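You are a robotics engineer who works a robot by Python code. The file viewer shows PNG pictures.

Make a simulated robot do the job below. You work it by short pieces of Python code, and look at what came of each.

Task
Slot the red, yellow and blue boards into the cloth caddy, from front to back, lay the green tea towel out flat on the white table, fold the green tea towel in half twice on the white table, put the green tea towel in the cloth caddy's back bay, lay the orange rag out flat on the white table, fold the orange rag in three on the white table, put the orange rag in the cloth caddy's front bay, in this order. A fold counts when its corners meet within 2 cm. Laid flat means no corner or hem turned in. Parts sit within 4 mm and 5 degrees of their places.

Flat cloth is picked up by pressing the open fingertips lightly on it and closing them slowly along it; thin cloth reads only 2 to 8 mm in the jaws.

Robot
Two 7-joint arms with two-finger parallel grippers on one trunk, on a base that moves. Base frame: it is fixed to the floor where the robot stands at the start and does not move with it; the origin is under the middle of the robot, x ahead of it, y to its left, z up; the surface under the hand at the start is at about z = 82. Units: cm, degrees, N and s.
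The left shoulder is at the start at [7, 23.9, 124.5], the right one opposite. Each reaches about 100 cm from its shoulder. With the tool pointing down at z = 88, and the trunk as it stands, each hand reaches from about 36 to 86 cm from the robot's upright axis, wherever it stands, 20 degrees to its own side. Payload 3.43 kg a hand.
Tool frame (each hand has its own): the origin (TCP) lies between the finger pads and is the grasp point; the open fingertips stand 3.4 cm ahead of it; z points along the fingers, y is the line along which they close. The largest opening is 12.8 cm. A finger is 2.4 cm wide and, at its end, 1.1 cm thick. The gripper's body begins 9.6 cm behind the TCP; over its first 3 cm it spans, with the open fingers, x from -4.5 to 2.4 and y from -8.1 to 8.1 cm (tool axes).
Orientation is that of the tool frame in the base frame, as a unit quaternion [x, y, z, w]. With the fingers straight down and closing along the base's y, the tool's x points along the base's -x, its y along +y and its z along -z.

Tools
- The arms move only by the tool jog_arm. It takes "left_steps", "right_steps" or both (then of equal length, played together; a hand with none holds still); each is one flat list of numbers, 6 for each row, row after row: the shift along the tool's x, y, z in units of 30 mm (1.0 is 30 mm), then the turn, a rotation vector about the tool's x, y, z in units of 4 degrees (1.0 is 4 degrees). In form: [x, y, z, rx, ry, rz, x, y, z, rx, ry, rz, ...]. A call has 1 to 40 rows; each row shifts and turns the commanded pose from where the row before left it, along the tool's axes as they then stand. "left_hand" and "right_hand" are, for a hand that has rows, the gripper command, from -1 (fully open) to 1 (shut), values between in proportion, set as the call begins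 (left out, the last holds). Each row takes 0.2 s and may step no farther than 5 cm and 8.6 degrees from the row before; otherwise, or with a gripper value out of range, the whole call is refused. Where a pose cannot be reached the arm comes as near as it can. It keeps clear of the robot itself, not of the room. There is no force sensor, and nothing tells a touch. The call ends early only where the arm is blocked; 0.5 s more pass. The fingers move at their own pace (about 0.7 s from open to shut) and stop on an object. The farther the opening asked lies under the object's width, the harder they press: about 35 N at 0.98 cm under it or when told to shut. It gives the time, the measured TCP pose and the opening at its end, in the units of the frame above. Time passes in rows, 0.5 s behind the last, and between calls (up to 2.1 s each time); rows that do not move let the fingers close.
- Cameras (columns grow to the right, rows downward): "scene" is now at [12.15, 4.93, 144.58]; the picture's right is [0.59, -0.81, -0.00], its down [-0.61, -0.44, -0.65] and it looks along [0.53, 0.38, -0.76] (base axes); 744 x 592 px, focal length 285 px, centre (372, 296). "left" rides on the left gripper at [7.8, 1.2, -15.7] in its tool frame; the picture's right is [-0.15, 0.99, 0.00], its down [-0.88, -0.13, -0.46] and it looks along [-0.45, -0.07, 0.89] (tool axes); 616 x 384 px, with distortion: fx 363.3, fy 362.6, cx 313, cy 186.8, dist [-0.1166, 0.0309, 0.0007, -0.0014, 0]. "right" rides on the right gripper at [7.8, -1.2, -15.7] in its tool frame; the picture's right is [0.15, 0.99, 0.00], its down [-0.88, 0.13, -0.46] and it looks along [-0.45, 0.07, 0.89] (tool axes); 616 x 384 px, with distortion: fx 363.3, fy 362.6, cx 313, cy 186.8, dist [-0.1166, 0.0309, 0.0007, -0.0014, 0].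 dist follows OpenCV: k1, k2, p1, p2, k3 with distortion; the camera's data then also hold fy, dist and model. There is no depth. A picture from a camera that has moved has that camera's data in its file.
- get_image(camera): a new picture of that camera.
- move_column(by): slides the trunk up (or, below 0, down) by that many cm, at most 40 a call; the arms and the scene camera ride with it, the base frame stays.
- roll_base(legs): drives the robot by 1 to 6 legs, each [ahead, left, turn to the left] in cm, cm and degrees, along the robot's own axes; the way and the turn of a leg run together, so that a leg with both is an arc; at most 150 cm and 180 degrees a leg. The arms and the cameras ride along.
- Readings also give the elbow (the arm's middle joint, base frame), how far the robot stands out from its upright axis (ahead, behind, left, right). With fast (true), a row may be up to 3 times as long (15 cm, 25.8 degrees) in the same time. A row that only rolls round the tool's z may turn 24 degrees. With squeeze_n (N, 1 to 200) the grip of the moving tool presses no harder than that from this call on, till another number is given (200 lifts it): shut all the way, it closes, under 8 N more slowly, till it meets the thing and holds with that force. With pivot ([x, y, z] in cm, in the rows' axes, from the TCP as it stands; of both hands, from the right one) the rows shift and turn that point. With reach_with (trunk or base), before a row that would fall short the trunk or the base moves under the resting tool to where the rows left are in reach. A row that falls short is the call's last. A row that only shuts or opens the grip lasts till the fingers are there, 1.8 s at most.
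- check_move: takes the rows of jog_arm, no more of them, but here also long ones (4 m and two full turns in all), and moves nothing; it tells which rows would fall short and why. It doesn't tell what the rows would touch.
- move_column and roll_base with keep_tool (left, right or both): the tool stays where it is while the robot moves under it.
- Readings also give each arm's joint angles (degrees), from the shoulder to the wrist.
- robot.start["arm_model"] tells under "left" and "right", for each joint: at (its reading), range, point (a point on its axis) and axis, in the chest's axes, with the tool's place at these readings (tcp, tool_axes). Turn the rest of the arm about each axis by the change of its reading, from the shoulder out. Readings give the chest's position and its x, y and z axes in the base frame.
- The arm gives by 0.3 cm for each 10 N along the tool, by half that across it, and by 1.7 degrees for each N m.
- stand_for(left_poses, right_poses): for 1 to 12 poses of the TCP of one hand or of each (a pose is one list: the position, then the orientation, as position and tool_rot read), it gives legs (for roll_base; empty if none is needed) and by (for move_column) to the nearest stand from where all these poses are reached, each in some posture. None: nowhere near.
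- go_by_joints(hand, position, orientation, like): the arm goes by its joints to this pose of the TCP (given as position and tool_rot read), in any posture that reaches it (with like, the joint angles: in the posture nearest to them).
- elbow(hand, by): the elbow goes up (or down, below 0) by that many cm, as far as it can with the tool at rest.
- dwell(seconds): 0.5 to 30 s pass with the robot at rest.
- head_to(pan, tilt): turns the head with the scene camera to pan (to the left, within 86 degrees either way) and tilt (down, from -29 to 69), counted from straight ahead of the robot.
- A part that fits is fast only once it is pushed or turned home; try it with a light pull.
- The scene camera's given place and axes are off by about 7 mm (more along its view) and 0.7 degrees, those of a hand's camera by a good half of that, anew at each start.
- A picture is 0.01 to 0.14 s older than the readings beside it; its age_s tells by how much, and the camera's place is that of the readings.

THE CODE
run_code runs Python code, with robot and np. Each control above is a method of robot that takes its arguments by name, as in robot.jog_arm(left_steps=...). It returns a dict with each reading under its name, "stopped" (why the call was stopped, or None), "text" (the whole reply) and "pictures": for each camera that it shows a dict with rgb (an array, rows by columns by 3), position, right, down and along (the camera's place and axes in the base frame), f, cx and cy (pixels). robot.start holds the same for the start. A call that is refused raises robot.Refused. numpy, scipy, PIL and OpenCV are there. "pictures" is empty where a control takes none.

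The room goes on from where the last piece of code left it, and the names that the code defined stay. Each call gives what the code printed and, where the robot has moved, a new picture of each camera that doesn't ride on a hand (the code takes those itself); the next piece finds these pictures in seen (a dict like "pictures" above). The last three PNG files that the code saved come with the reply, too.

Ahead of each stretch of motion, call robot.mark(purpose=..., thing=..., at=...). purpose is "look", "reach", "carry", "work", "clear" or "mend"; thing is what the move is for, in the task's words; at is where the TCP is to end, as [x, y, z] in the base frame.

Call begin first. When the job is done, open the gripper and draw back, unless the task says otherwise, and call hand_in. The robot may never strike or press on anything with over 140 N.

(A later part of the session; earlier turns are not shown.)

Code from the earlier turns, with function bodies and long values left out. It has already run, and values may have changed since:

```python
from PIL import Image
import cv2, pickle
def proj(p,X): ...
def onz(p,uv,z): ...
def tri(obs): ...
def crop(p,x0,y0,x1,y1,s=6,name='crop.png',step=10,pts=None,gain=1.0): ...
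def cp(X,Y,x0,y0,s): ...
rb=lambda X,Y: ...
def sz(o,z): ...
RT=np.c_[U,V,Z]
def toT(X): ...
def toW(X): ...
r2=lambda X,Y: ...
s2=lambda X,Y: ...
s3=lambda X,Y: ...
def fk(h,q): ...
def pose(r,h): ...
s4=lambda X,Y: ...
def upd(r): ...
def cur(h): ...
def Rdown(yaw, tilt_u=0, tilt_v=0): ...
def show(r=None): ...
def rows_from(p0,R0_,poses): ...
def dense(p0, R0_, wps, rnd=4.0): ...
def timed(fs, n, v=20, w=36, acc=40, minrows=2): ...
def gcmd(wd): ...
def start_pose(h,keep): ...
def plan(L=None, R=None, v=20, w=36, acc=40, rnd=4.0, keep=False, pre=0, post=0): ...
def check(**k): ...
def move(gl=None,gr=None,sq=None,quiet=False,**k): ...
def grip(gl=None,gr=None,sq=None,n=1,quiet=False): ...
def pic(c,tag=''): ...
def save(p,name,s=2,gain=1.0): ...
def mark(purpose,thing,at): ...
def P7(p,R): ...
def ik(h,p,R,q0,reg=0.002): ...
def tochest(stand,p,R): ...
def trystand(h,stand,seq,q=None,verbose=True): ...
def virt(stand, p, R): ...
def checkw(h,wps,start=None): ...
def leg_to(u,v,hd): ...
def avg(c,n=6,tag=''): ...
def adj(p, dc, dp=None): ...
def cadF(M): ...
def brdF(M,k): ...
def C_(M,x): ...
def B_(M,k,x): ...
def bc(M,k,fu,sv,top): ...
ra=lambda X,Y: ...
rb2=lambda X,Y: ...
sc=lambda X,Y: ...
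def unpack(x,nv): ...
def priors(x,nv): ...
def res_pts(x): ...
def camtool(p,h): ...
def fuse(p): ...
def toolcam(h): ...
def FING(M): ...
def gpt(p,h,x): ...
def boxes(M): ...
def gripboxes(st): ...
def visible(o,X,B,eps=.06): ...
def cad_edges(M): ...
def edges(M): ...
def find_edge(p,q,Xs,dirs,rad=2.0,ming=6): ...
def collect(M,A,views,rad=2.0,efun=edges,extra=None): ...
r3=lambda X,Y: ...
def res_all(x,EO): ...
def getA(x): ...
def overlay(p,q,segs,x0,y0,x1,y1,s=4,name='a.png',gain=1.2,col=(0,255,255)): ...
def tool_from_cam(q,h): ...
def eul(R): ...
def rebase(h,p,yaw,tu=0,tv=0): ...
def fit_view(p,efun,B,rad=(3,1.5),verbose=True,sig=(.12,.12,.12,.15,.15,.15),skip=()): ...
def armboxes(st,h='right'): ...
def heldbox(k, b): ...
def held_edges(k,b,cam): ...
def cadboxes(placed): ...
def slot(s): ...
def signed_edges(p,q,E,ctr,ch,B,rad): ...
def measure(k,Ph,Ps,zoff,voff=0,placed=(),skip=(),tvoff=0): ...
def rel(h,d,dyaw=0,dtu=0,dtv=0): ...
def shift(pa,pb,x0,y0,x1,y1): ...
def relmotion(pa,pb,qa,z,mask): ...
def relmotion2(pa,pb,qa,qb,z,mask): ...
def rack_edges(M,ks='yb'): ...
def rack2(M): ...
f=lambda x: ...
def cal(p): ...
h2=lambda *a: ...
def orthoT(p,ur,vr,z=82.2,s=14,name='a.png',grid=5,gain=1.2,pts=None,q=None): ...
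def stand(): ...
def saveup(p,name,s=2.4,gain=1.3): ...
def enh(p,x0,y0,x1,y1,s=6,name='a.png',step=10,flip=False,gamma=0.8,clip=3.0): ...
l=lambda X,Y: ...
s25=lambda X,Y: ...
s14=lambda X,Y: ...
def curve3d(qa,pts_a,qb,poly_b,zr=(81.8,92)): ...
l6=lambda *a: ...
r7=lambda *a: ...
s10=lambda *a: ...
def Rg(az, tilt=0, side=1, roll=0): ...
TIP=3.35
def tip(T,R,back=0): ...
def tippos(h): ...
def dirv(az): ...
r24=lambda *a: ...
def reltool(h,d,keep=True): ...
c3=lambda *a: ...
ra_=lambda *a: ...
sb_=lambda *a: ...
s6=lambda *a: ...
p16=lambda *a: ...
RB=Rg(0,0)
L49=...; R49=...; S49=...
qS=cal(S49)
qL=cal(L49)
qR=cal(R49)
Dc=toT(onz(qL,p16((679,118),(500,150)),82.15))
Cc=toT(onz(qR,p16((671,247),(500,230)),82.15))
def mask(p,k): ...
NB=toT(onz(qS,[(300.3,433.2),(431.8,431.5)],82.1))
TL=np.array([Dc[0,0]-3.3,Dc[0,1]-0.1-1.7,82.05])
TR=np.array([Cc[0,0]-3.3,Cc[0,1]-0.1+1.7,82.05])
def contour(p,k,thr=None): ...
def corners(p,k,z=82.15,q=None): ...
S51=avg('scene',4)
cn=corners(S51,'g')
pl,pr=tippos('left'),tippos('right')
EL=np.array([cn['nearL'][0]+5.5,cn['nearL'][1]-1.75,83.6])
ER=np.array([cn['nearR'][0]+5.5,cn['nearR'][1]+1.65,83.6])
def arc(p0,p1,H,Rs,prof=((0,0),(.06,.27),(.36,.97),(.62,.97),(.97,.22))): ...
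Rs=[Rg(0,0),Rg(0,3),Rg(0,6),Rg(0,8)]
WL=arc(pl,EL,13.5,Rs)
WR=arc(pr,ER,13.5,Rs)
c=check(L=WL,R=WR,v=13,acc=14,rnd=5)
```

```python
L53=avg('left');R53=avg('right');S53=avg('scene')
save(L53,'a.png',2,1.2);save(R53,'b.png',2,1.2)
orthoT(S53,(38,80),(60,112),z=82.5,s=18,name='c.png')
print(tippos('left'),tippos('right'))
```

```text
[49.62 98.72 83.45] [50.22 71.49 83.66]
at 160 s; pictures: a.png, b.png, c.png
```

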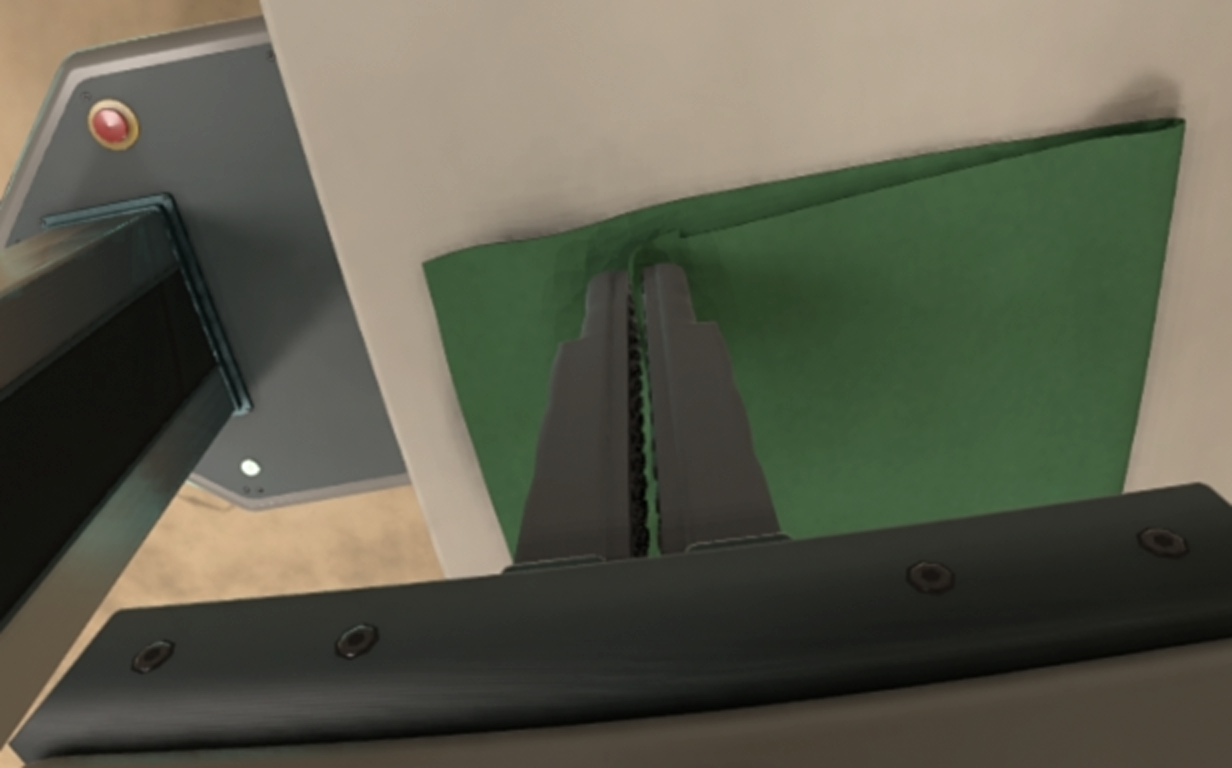

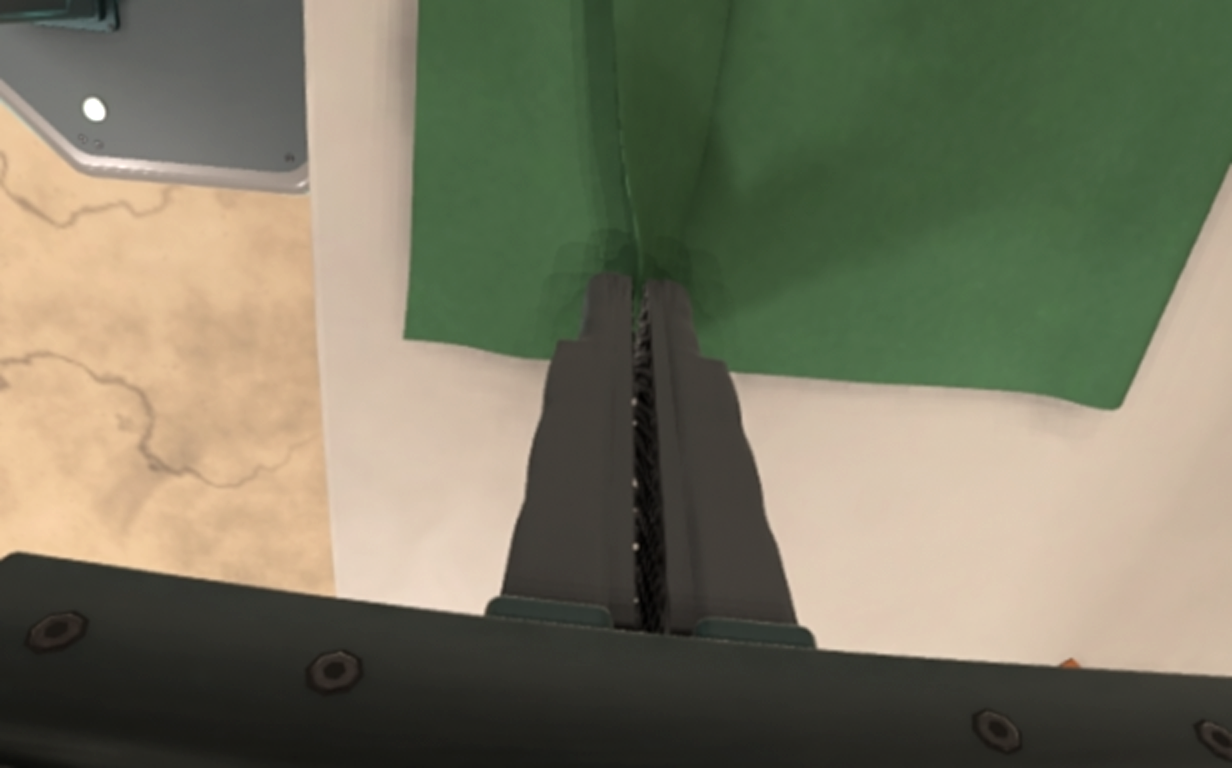

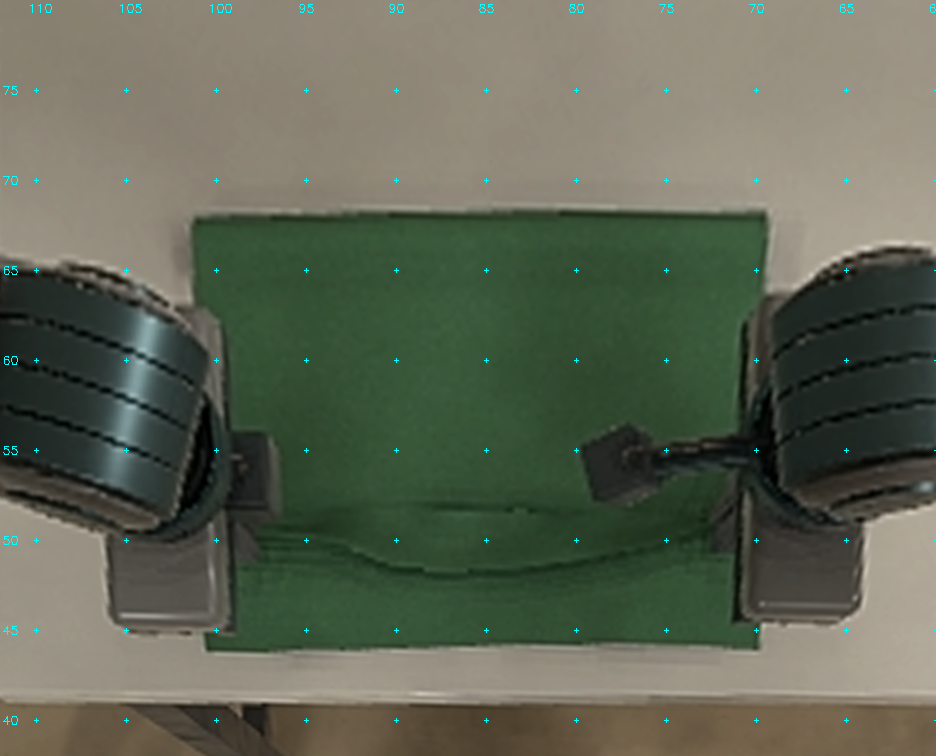

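```python
R=Rg(0,8)
pl=tippos('left');pr=tippos('right')
def path(p,dv): return [tip(p+np.array([-2.8,0,0.3]),R),tip(p+np.array([-4.3,0,2.0]),R),tip(p+np.array([-3.0,dv*.4,6]),R),tip(p+np.array([0,dv,9.5]),Rg(0,3))]
WL=path(pl,0);WR=path(pr,0)
c=check(L=WL,R=WR,v=8,rnd=1.5)
if 'short' not in c['text']:
    mark('clear','green tea towel',WR[-1][0])
    move(L=WL,R=WR,gl=2.2,gr=2.2,v=8,rnd=1.5)
    L54=avg('left');R54=avg('right');S54=avg('scene')
    save(L54,'a.png',2,1.2);save(R54,'b.png',2,1.2)
    orthoT(S54,(38,80),(60,112),z=82.5,s=18,name='c.png')
```

```text
10 rows: left hand would fall short: row 4, 5, 6 (row 4: joint 4 at its end (1 is at the shoulder); short by 0.7 cm and 0.0 degrees; the last pose is in reach with the trunk moved by 5.0 cm; with reach_with the robot looks for a place from which the rows are in reach)
right hand would fall short: row 5, 6 (row 5: joint 4 at its end (1 is at the shoulder); short by 0.6 cm and 0.0 degrees; another posture of the arm reaches the last pose; with reach_with the robot looks for a place from which the rows are in reach)
at 160 s; pictures: scene
```

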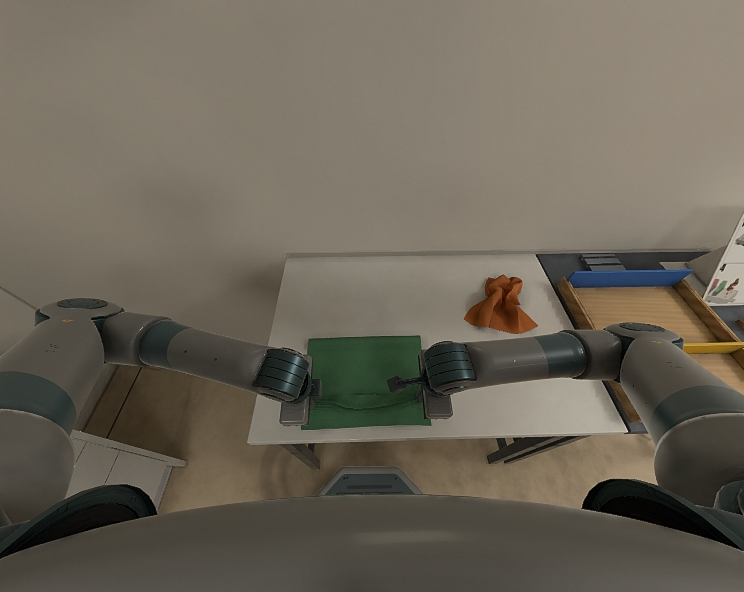

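```python
def path(p,dv): return [tip(p+np.array([-2.8,0,0.3]),Rg(0,3)),tip(p+np.array([-4.3,0,2.0]),Rg(0,-2)),tip(p+np.array([-3.0,dv*.4,6]),Rg(0,-4)),tip(p+np.array([0,dv,9.5]),Rg(0,-4))]
WL=path(pl,0);WR=path(pr,0)
c=check(L=WL,R=WR,v=8,rnd=1.5)
if 'short' not in c['text']:
    mark('clear','green tea towel',WR[-1][0])
    move(L=WL,R=WR,gl=2.2,gr=2.2,v=8,rnd=1.5)
    L54=avg('left');R54=avg('right');S54=avg('scene')
    save(L54,'a.png',2,1.2);save(R54,'b.png',2,1.2)
    orthoT(S54,(38,80),(60,112),z=82.5,s=18,name='c.png')
```

```text
10 rows: every row is in reach
left T [49.65 98.7  96.34] yaw,tu,tv [-90.12  -0.02   3.58] grip 2.2 q [67.4, 38.2, -94.3, 140.1, 68.0, -91.1, 13.1] elb [ 55.91 132.32 120.43]
right T [50.3  71.66 96.5 ] yaw,tu,tv [-89.88   0.14   3.57] grip 2.14 q [57.9, 35.4, -82.1, 137.9, -112.5, 100.8, 7.6] elb [ 52.55  38.29 114.98]
t 162.3 base T [14.79 85.24] -0.7 chest [ 15.6   85.07 134.19] stopped None
at 162 s; pictures: scene, a.png, b.png, c.png
```

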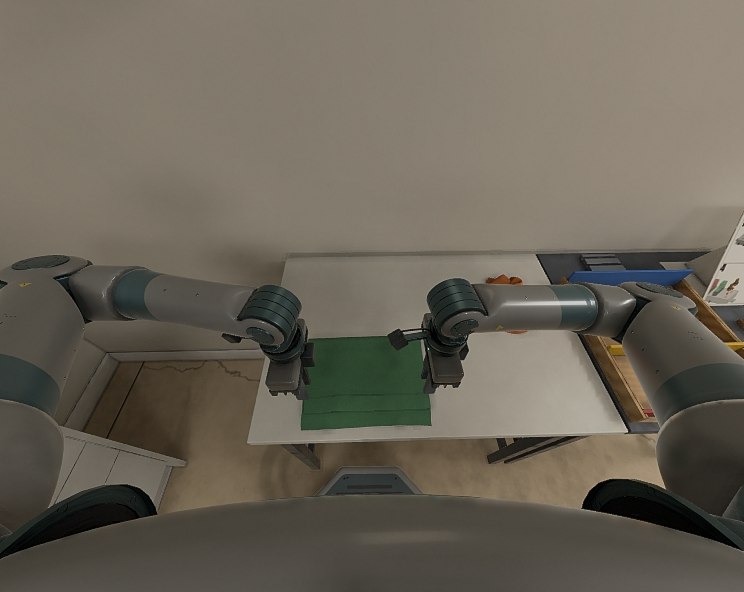

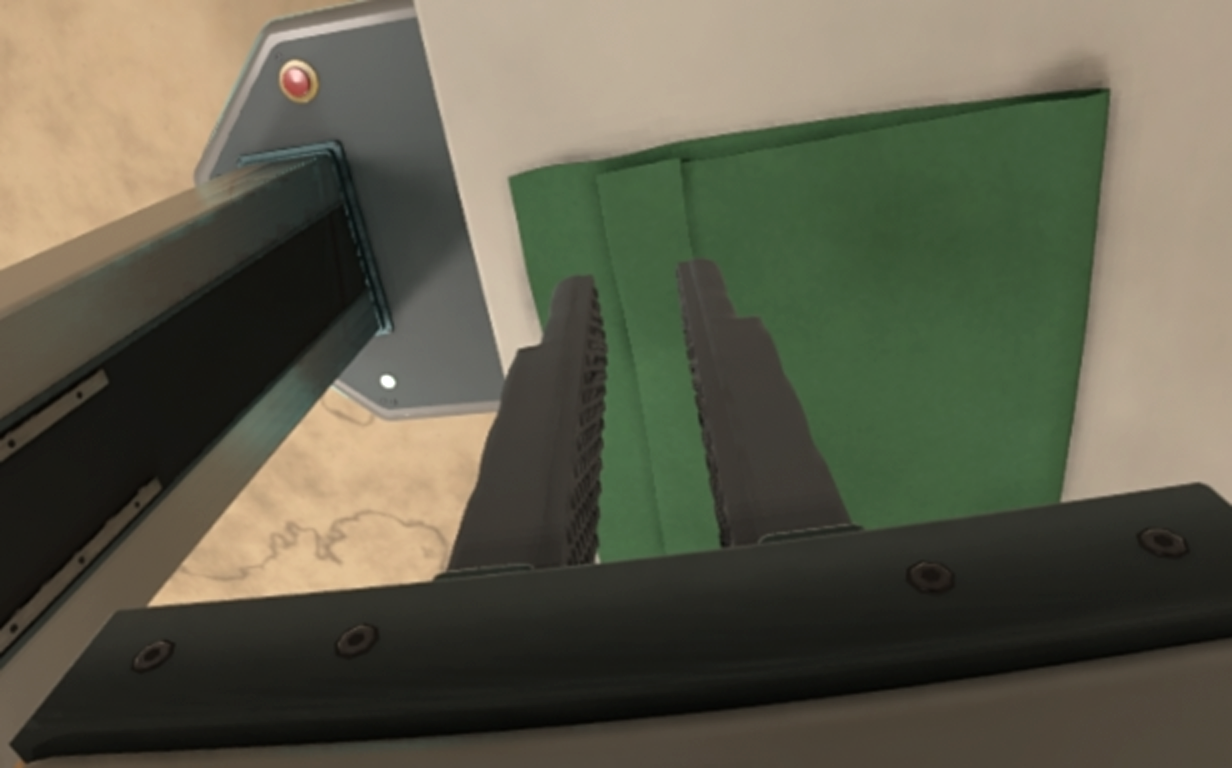

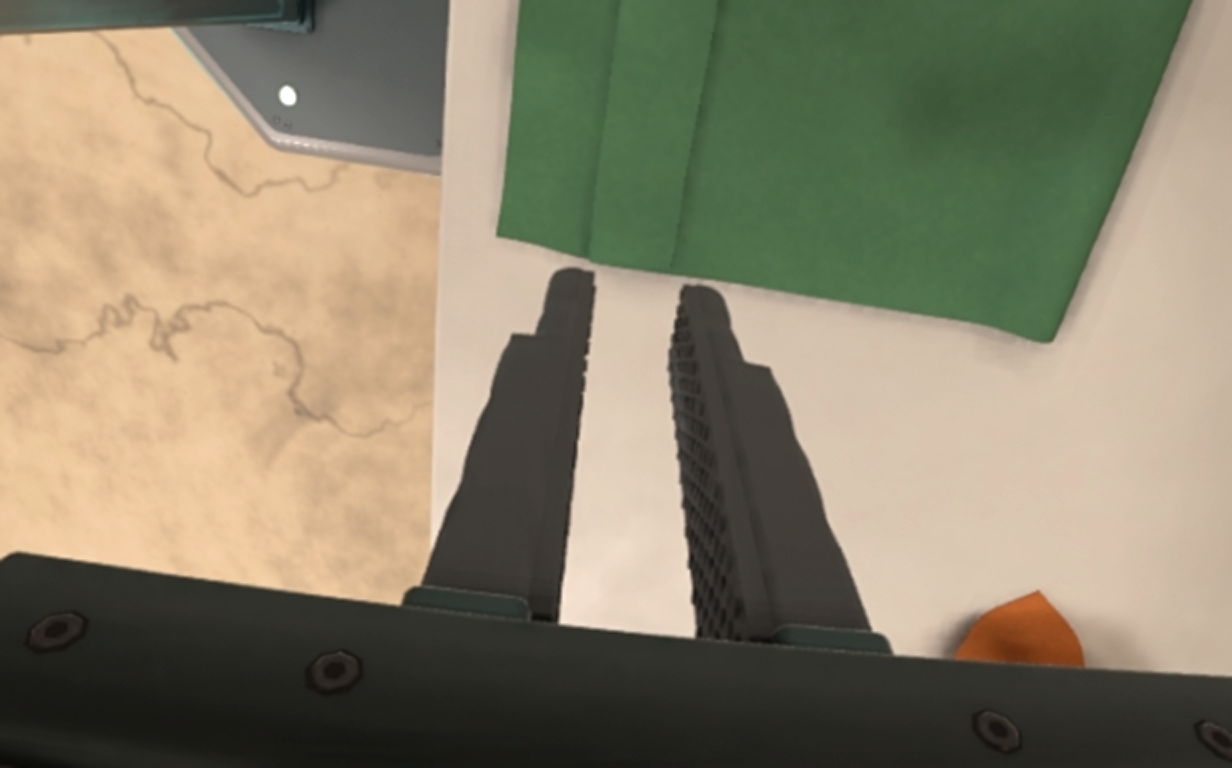

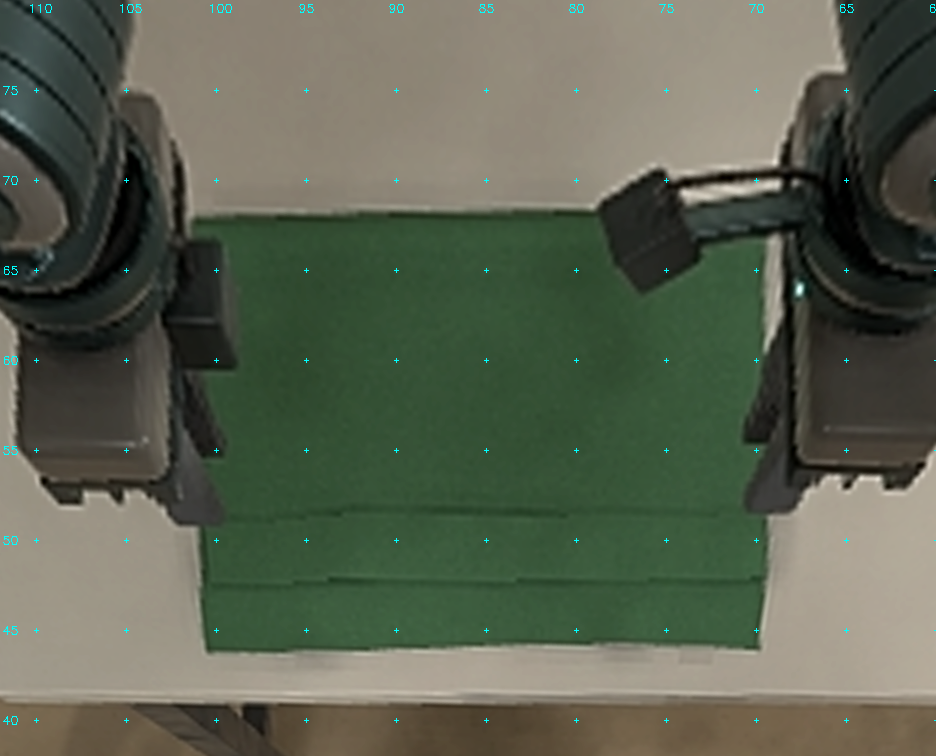

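```python
enh(L54,240,55,380,135,s=9,name='a.png')
enh(R54,235,80,375,160,s=9,name='b.png')
enh(S54,295,380,440,435,s=9,name='c.png')
print(cal(L54)['position'],toT(cal(L54)['position']),toT(cal(R54)['position']),toT(cal(S54)['position']))
```

```text
[ 32.73 113.42 111.98] [ 51.37 106.29 111.98] [ 50.05  79.17 111.  ] [ 27.85  84.86 154.75]
at 162 s; pictures: a.png, b.png, c.png
```

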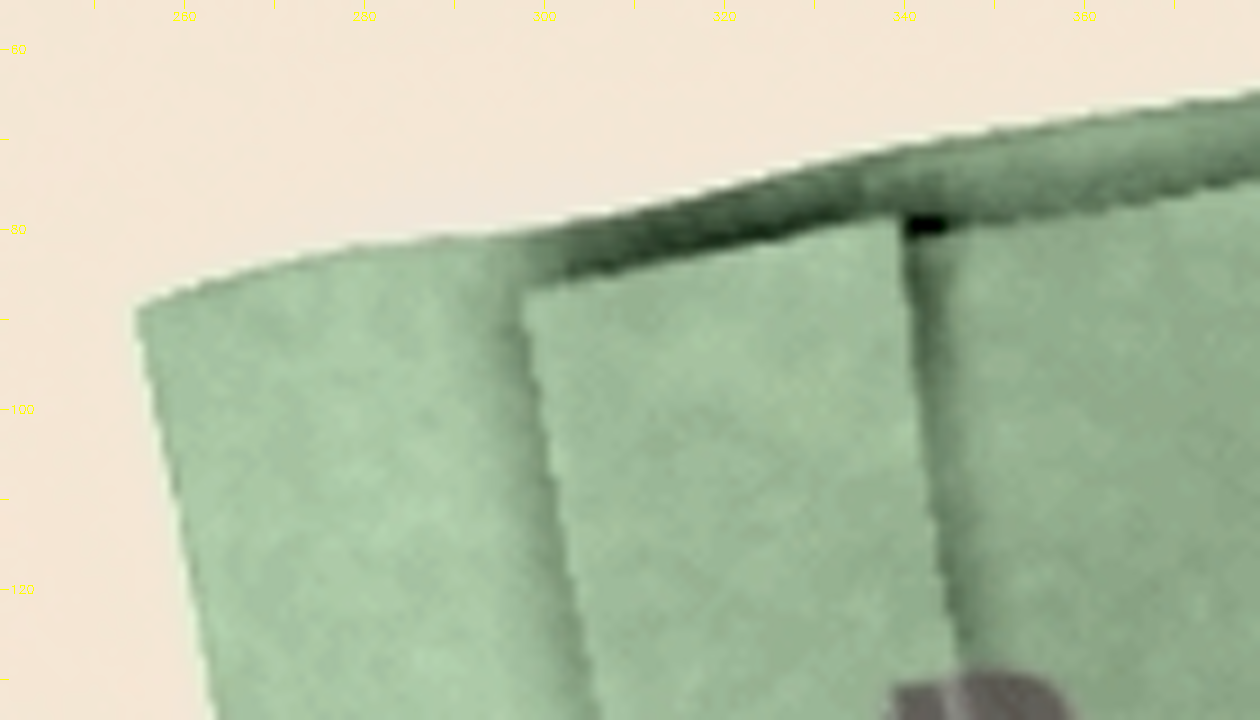

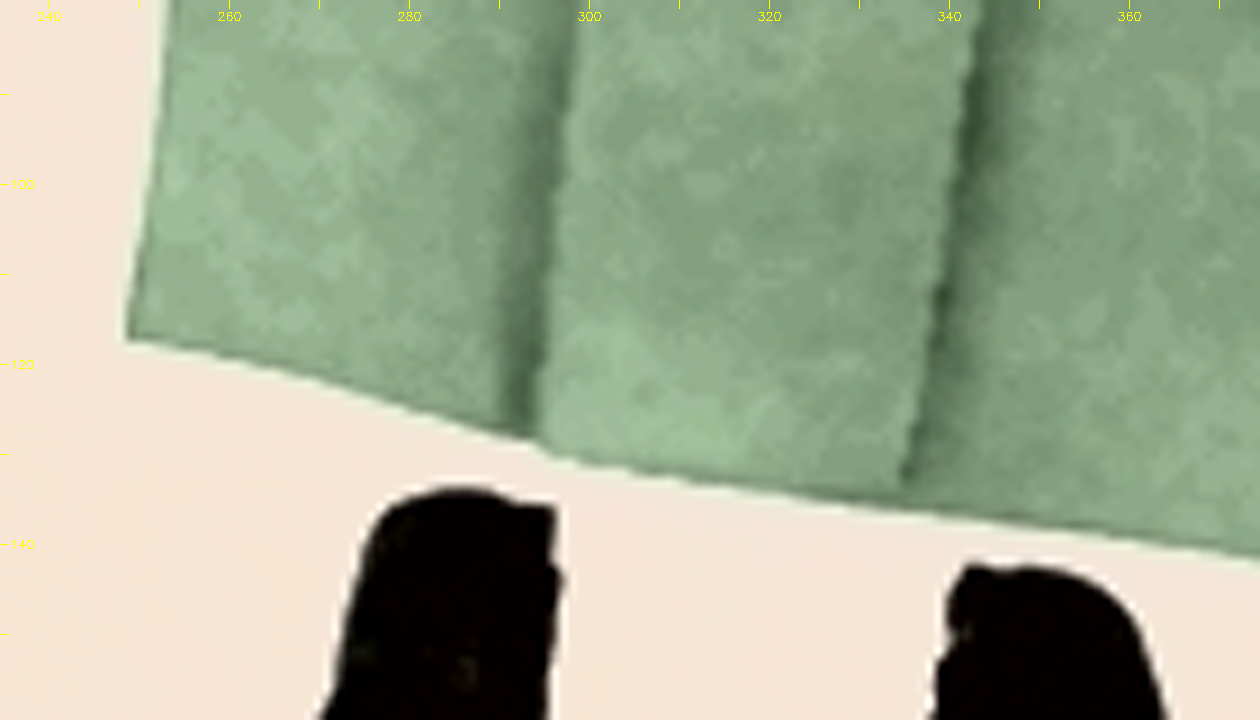

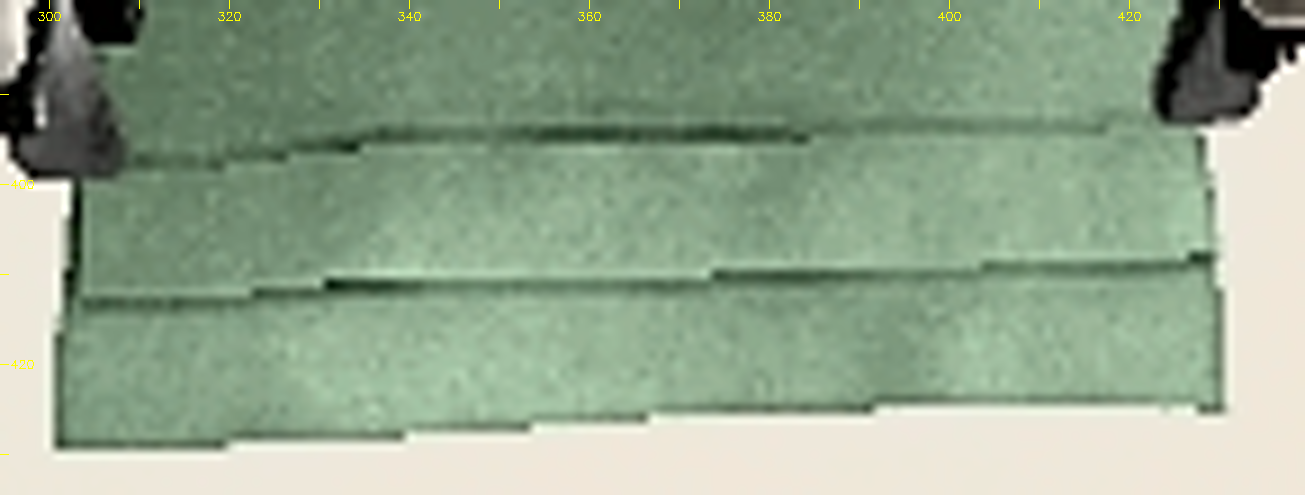

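```python
qL,qR,qS=cal(L54),cal(R54),cal(S54)
def cs(X,Y): return cp(X,Y,295,380,9)
def cl(X,Y): return cp(X,Y,240,55,9)
def cr(X,Y): return cp(X,Y,235,80,9)
for nm,o in dict(
 foldL=[(qL,cl(523,291)),(qS,cs(80,294))],
 nearL=[(qL,cl(135,309)),(qS,cs(55,447))],
 foldR=[(qR,cr(538,445)),(qS,cs(1215,262))],
 nearR=[(qR,cr(125,341)),(qS,cs(1225,411))],
 hemR=[(qR,cr(902,492)),(qS,cs(1200,130))],
 hemL=[(qL,cl(900,213)),(qS,cs(85,168))]).items():
    X,e=tri(o); print(nm,toT(X),e)
for z in (82.5,83,83.5,84):
    print(z,toT(onz(qL,np.array([cl(900,213),cl(955,650)]),z))[:,:2].ravel(),toT(onz(qS,np.array([cs(130,166),cs(220,165),cs(1100,133),cs(1000,135)]),z))[:,:2].ravel(),toT(onz(qR,np.array([cr(902,492),cr(980,10)]),z))[:,:2].ravel())
```

```text
foldL [ 47.58 100.35  82.74] [0.1, 0.1]
nearL [ 43.92 100.63  82.28] [0.06, 0.06]
foldR [47.95 69.39 81.77] [0.05, 0.05]
nearR [44.06 69.8  82.  ] [0.01, 0.01]
hemR [51.42 69.46 82.03] [0.09, 0.09]
hemL [ 50.98 100.59  82.64] [0.07, 0.07]
82.5 [ 50.93 100.61  50.95  96.5 ] [51.1  99.34 51.06 96.85 51.3  72.3  51.32 75.11] [51.36 69.7  51.29 74.1 ]
83 [ 50.93 100.71  50.96  96.67] [50.94 99.24 50.9  96.77 51.14 72.39 51.15 75.18] [51.34 69.86 51.26 74.19]
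83.5 [ 50.94 100.8   50.97  96.83] [50.78 99.14 50.74 96.69 50.97 72.47 50.99 75.24] [51.32 70.03 51.24 74.28]
84 [ 50.95 100.9   50.97  97.  ] [50.62 99.04 50.58 96.6  50.81 72.56 50.83 75.31] [51.29 70.2  51.22 74.37]
at 162 s; pictures: none, as the robot has not moved
```

```python
R=Rg(0,0); OP=7.6
hemL,hemR=50.95,51.30
TL=np.array([hemL+0.8-OP/2,96.3,82.6]);TR=np.array([hemR+0.8-OP/2,74.2,82.6])
WL=[tip(TL+[0.3,0,3],R),tip(TL,R)];WR=[tip(TR+[0.3,0,3],R),tip(TR,R)]
c=check(L=WL+[tip(TL+[-4.4,0,2.3],R),tip(TL+[-6.5,0,2.5],Rg(0,-4))],R=WR+[tip(TR+[-4.4,0,2.3],R),tip(TR+[-6.5,0,2.5],Rg(0,-4))],v=12,rnd=1.5)
if 'short' not in c['text']:
    mark('mend','green tea towel',WR[-1][0])
    move(L=WL,R=WR,gl=OP,gr=OP,v=12,rnd=1.5)
    L55=avg('left');R55=avg('right');S55=avg('scene')
    save(L55,'a.png',2,1.3);save(R55,'b.png',2,1.3)
    print(tippos('left'),tippos('right'))
```

```text
9 rows: every row is in reach
left T [48.15 96.4  85.94] yaw,tu,tv [-90.21   0.01   0.16] grip 7.55 q [57.2, 33.8, -102.8, 133.0, 48.9, -87.4, 14.3] elb [ 53.65 129.63 113.39]
right T [48.42 74.11 85.89] yaw,tu,tv [-89.88  -0.24   0.1 ] grip 7.62 q [47.9, 32.3, -91.2, 131.0, -132.4, 95.4, 6.0] elb [ 49.39  40.46 108.62]
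t 164.4 base T [14.79 85.24] -0.7 chest [ 15.56  85.05 134.16] stopped None
[48.14 96.4  82.59] [48.41 74.1  82.54]
at 164 s; pictures: scene, a.png, b.png
```

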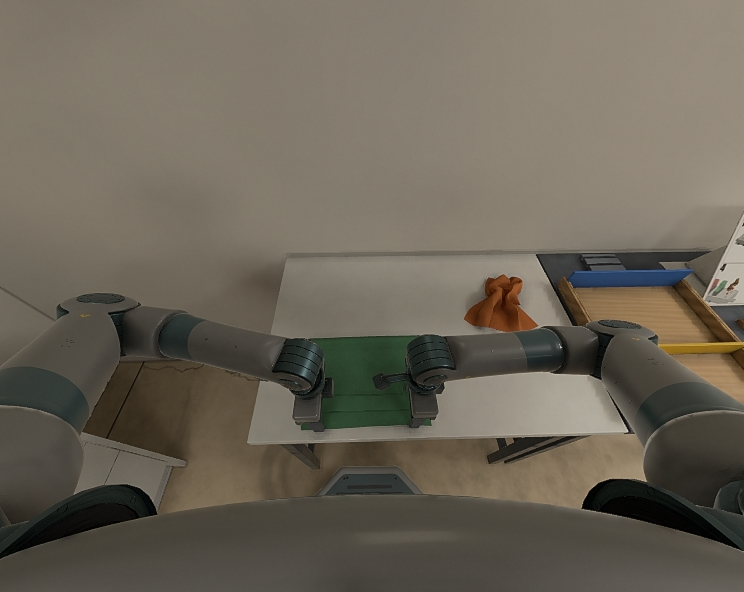

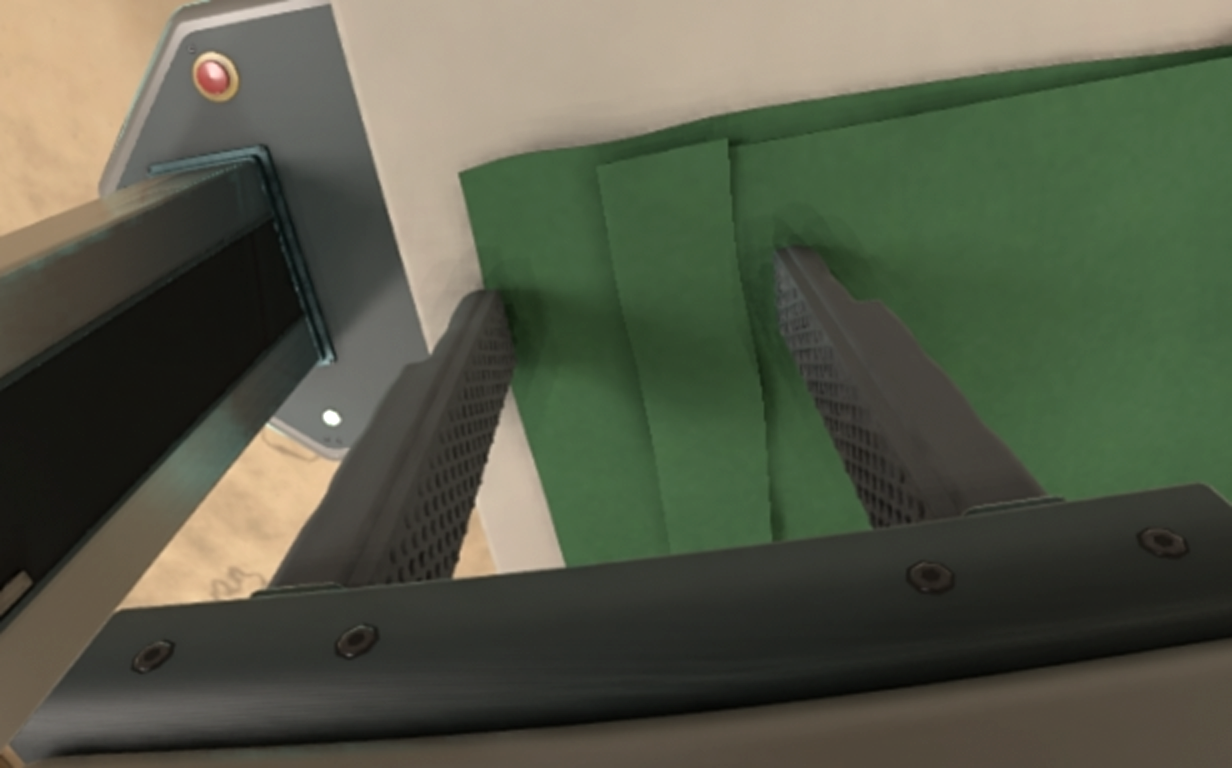

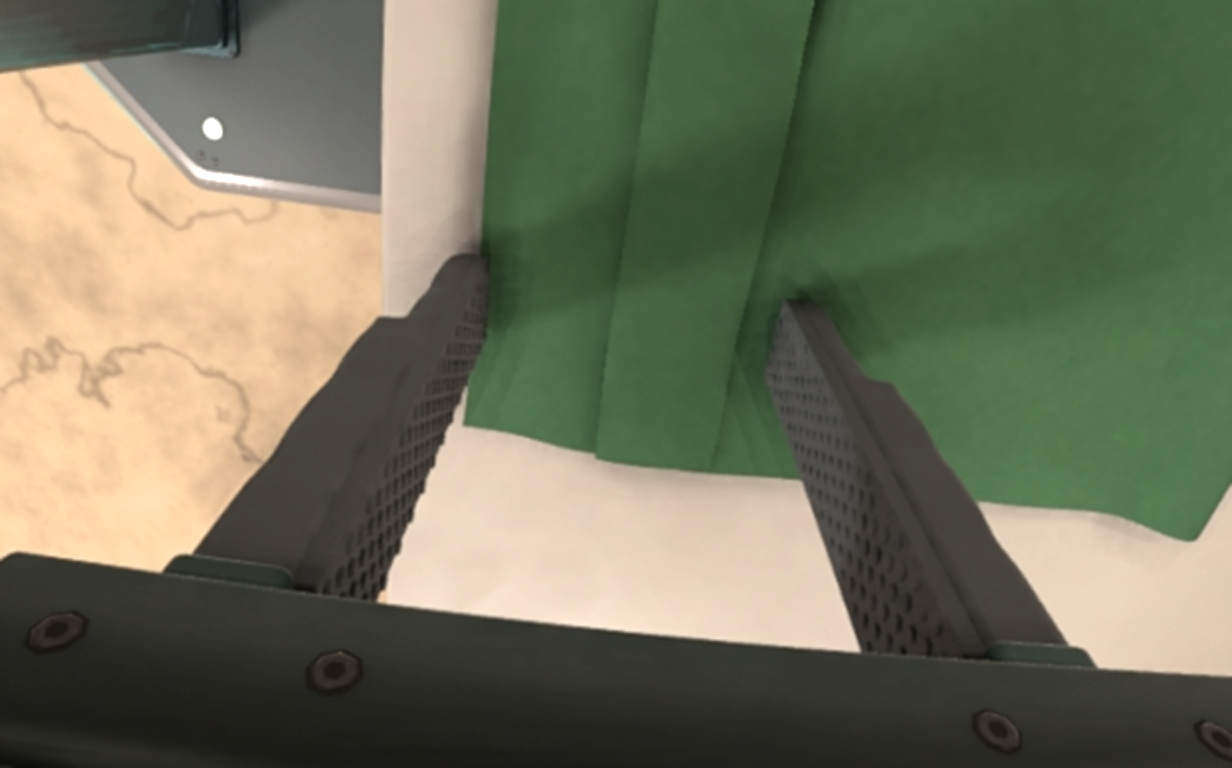

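```python
import scipy.ndimage as ndi
def sweep(pa,pb,u0,u1,v0,v1,zs=np.arange(81.6,84.01,0.05),st=0.06,ch=1):
    qa,qb=cal(pa),cal(pb)
    U,V=np.meshgrid(np.arange(u0,u1,st),np.arange(v0,v1,st),indexing='ij');out=[]
    A=np.log(pa['rgb'].astype(float).sum(2)+1);B=np.log(pb['rgb'].astype(float).sum(2)+1)
    for z in zs:
        X=np.stack([U.ravel(),V.ravel(),np.full(U.size,z)],1);X=X@RT.T
        ims=[]
        for q,I in((qa,A),(qb,B)):
            uv=proj(q,X);im=ndi.map_coordinates(I,[uv[:,1],uv[:,0]],order=1).reshape(U.shape)
            im=ndi.gaussian_filter(im,1.2)-ndi.gaussian_filter(im,6);ims.append((im-im.mean())/im.std())
        out.append((ims[0]*ims[1]).mean())
    out=np.array(out);i=out.argmax();return round(float(zs[i]),2),round(float(out[i]),2)
print('L bottom',sweep(L54,L55,44.5,47,98,100.2))
print('L flap',sweep(L54,L55,48,50.5,97.5,100))
print('L body',sweep(L54,L55,53.5,57,98,100),sweep(L54,L55,56,62,93,99),sweep(L54,L55,56,62,88,93))
print('R bottom',sweep(R54,R55,44.5,47.3,77,81))
print('R flap',sweep(R54,R55,48.3,50.9,77,81),sweep(R54,R55,48.3,50.9,70.3,75))
print('R body',sweep(R54,R55,52.5,57,77,81),sweep(R54,R55,56,62,71,76),sweep(R54,R55,56,62,76,81))
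enh(L55,220,50,440,190,s=6,name='a.png');enh(R55,220,110,440,250,s=6,name='b.png')
qa,qb=cal(L54),cal(L55)
```

```text
L bottom (81.6, 0.71)
L flap (82.7, 0.56)
L body (82.6, 0.6) (82.1, 0.37) (81.95, 0.17)
R bottom (82.45, 0.06)
R flap (81.6, 0.17) (82.65, 0.68)
R body (83.9, -0.06) (82.4, 0.29) (84.0, -0.0)
at 164 s; pictures: a.png, b.png
```

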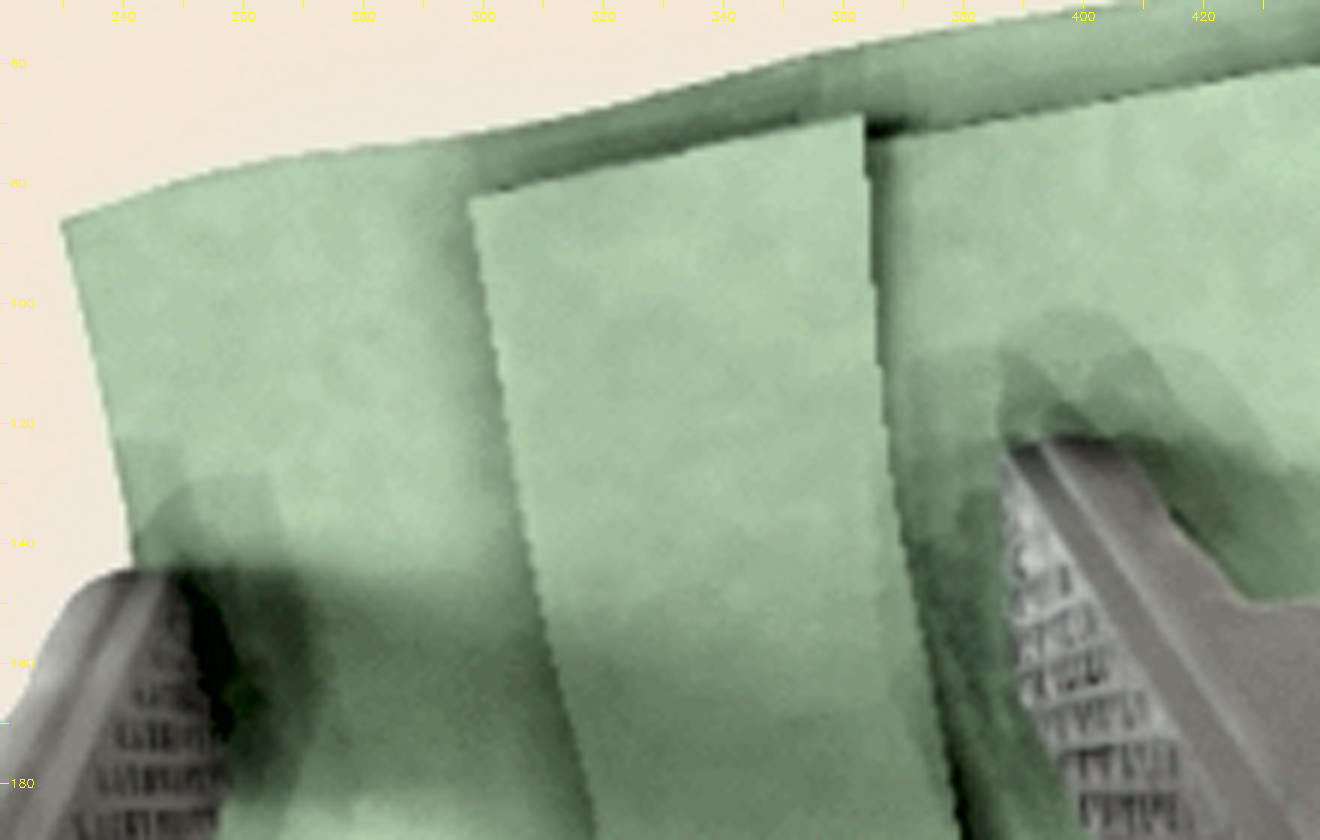

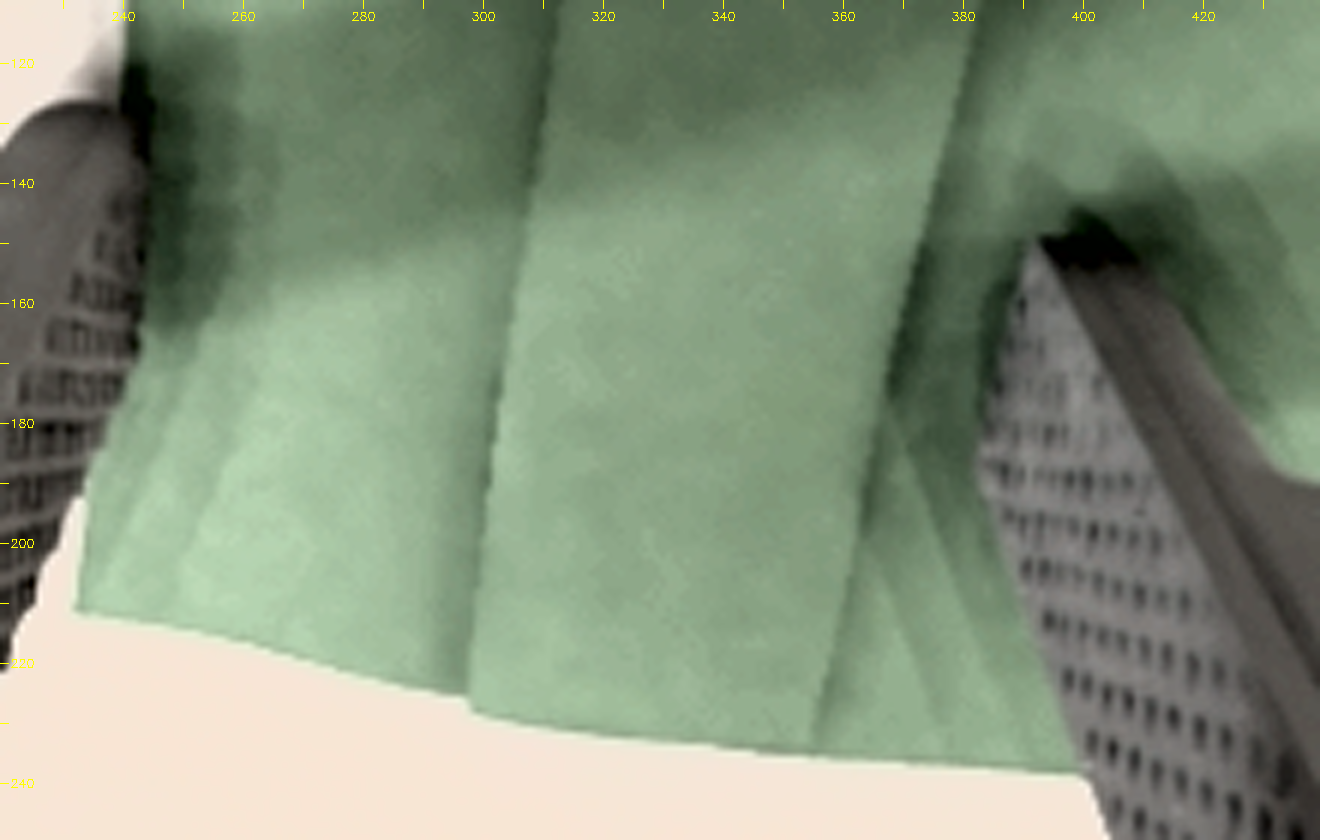

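```python
print(TIP)
def fpts(p,h,ds=(0,.25,.5,.75,1.0)):
    q=cal(p);P,R_=pose(p['state'],h);g=p['state'][h+'_grip_width'];o=[]
    for sg in(-1,1):
        for d in ds:
            for x in(1.2,-1.2): o.append(P+R_@np.array([x,sg*g/2,TIP-d]))
    return proj(q,np.array(o))
crop(L55,215,100,435,200,s=6,name='a.png',gain=2,pts=fpts(L55,'left'))
crop(R55,215,110,435,210,s=6,name='b.png',gain=2,pts=fpts(R55,'right'))
crop(L54,260,110,380,190,s=9,name='c.png',gain=2,pts=fpts(L54,'left'))
for nm,a_,b_ in (('hemL',cl(900,213),cp(863,113,220,50,6)),('foldL',cl(523,291),cp(469,200,220,50,6)),('nearL',cl(135,309),cp(61,221,220,50,6))):
    X,e=tri([(cal(L54),a_),(cal(L55),b_)]);print(nm,toT(X),e)
for nm,a_,b_ in (('hemR',cr(902,492),cp(813,748,220,110,6)),('foldR',cr(538,445),cp(468,710,220,110,6)),('nearR',cr(125,341),cp(74,610,220,110,6))):
    X,e=tri([(cal(R54),a_),(cal(R55),b_)]);print(nm,toT(X),e)
```

```text
3.35
hemL [ 50.93 100.77  83.11] [0.04, 0.04]
foldL [ 47.62 100.64  83.63] [0.04, 0.04]
nearL [ 45.34 101.74  87.91] [0.03, 0.03]
hemR [51.33 69.81 82.87] [0.01, 0.01]
foldR [47.99 69.62 82.65] [0.04, 0.04]
nearR [44.03 69.81 82.08] [0.05, 0.05]
at 164 s; pictures: a.png, b.png, c.png
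```

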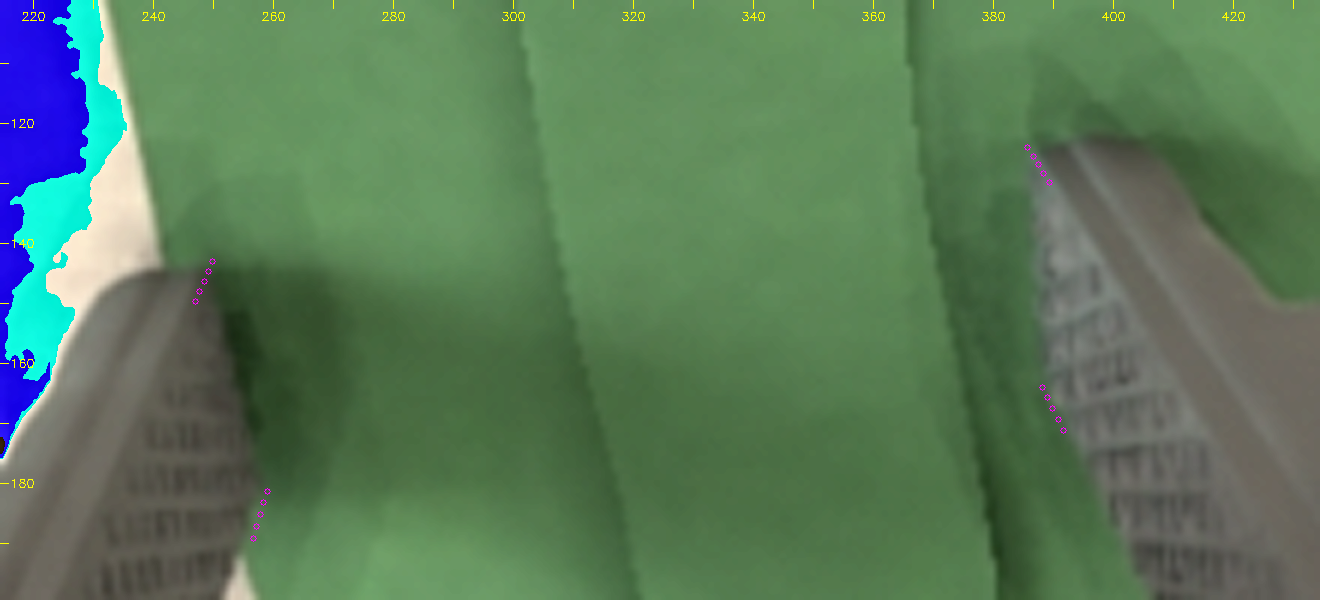

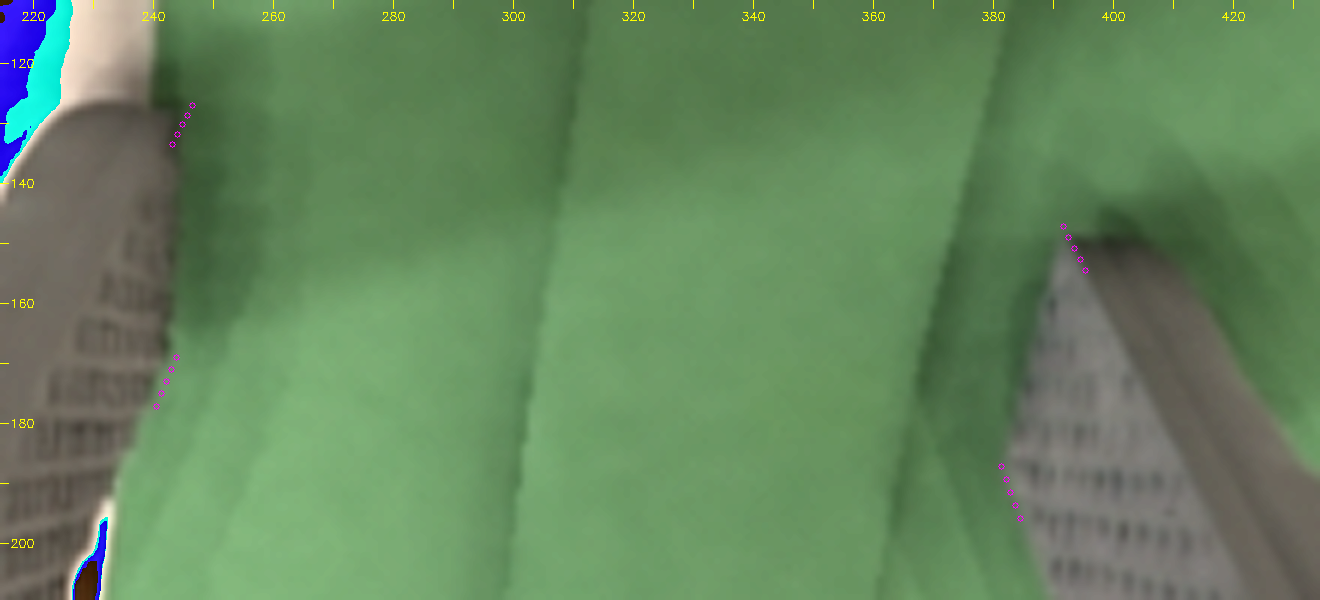

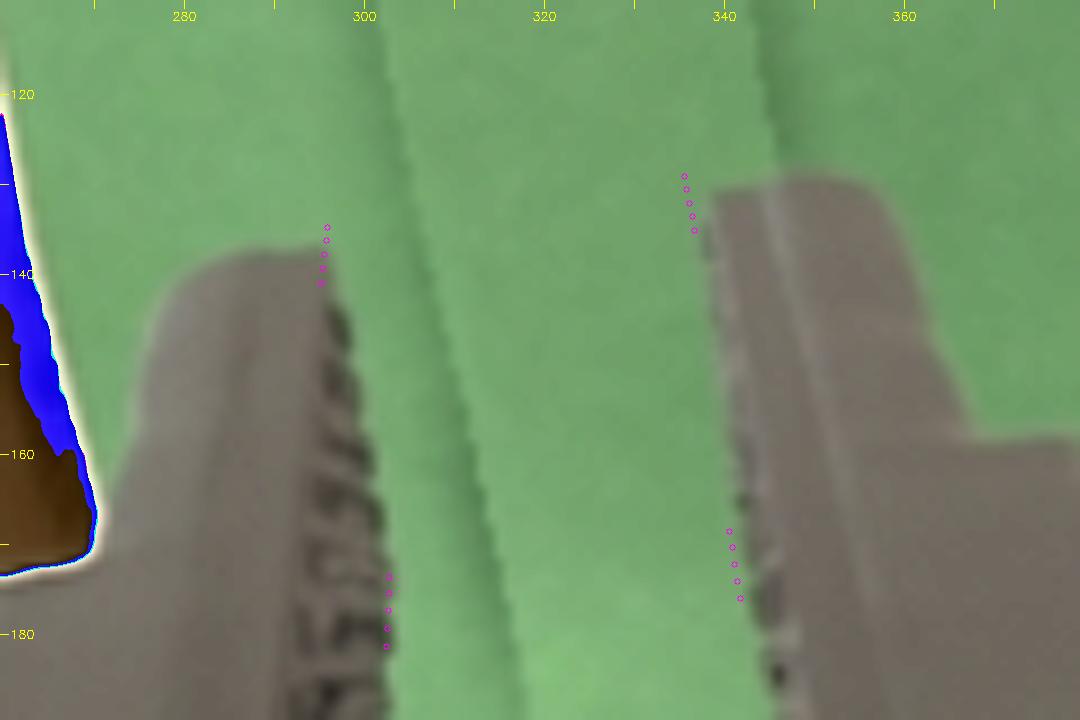

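```python
WL=[tip(TL+[-2.0,0,0.03],R)];WR=[tip(TR+[-2.0,0,0.07],R)]
mark('mend','green tea towel',WR[-1][0])
move(L=WL,R=WR,v=5,keep=True)
L56=avg('left');R56=avg('right');S56=avg('scene')
save(L56,'a.png',2,1.3);save(R56,'b.png',2,1.3)
enh(S56,290,325,440,435,s=8,name='c.png')
print(tippos('left'),tippos('right'))
```

```text
left T [46.25 96.26 85.95] yaw,tu,tv [-90.21   0.01   0.16] grip 7.55 q [55.7, 33.3, -103.6, 135.2, 47.0, -89.1, 16.8] elb [ 53.44 128.95 112.17]
right T [46.51 74.05 86.02] yaw,tu,tv [-89.88  -0.32   0.03] grip 7.62 q [46.7, 32.1, -92.0, 133.5, -134.0, 97.0, 8.2] elb [ 48.58  40.75 107.93]
t 165.4 base T [14.79 85.24] -0.7 chest [ 15.54  85.06 134.16] stopped None
[46.24 96.26 82.6 ] [46.51 74.03 82.67]
at 166 s; pictures: scene, a.png, b.png, c.png
```

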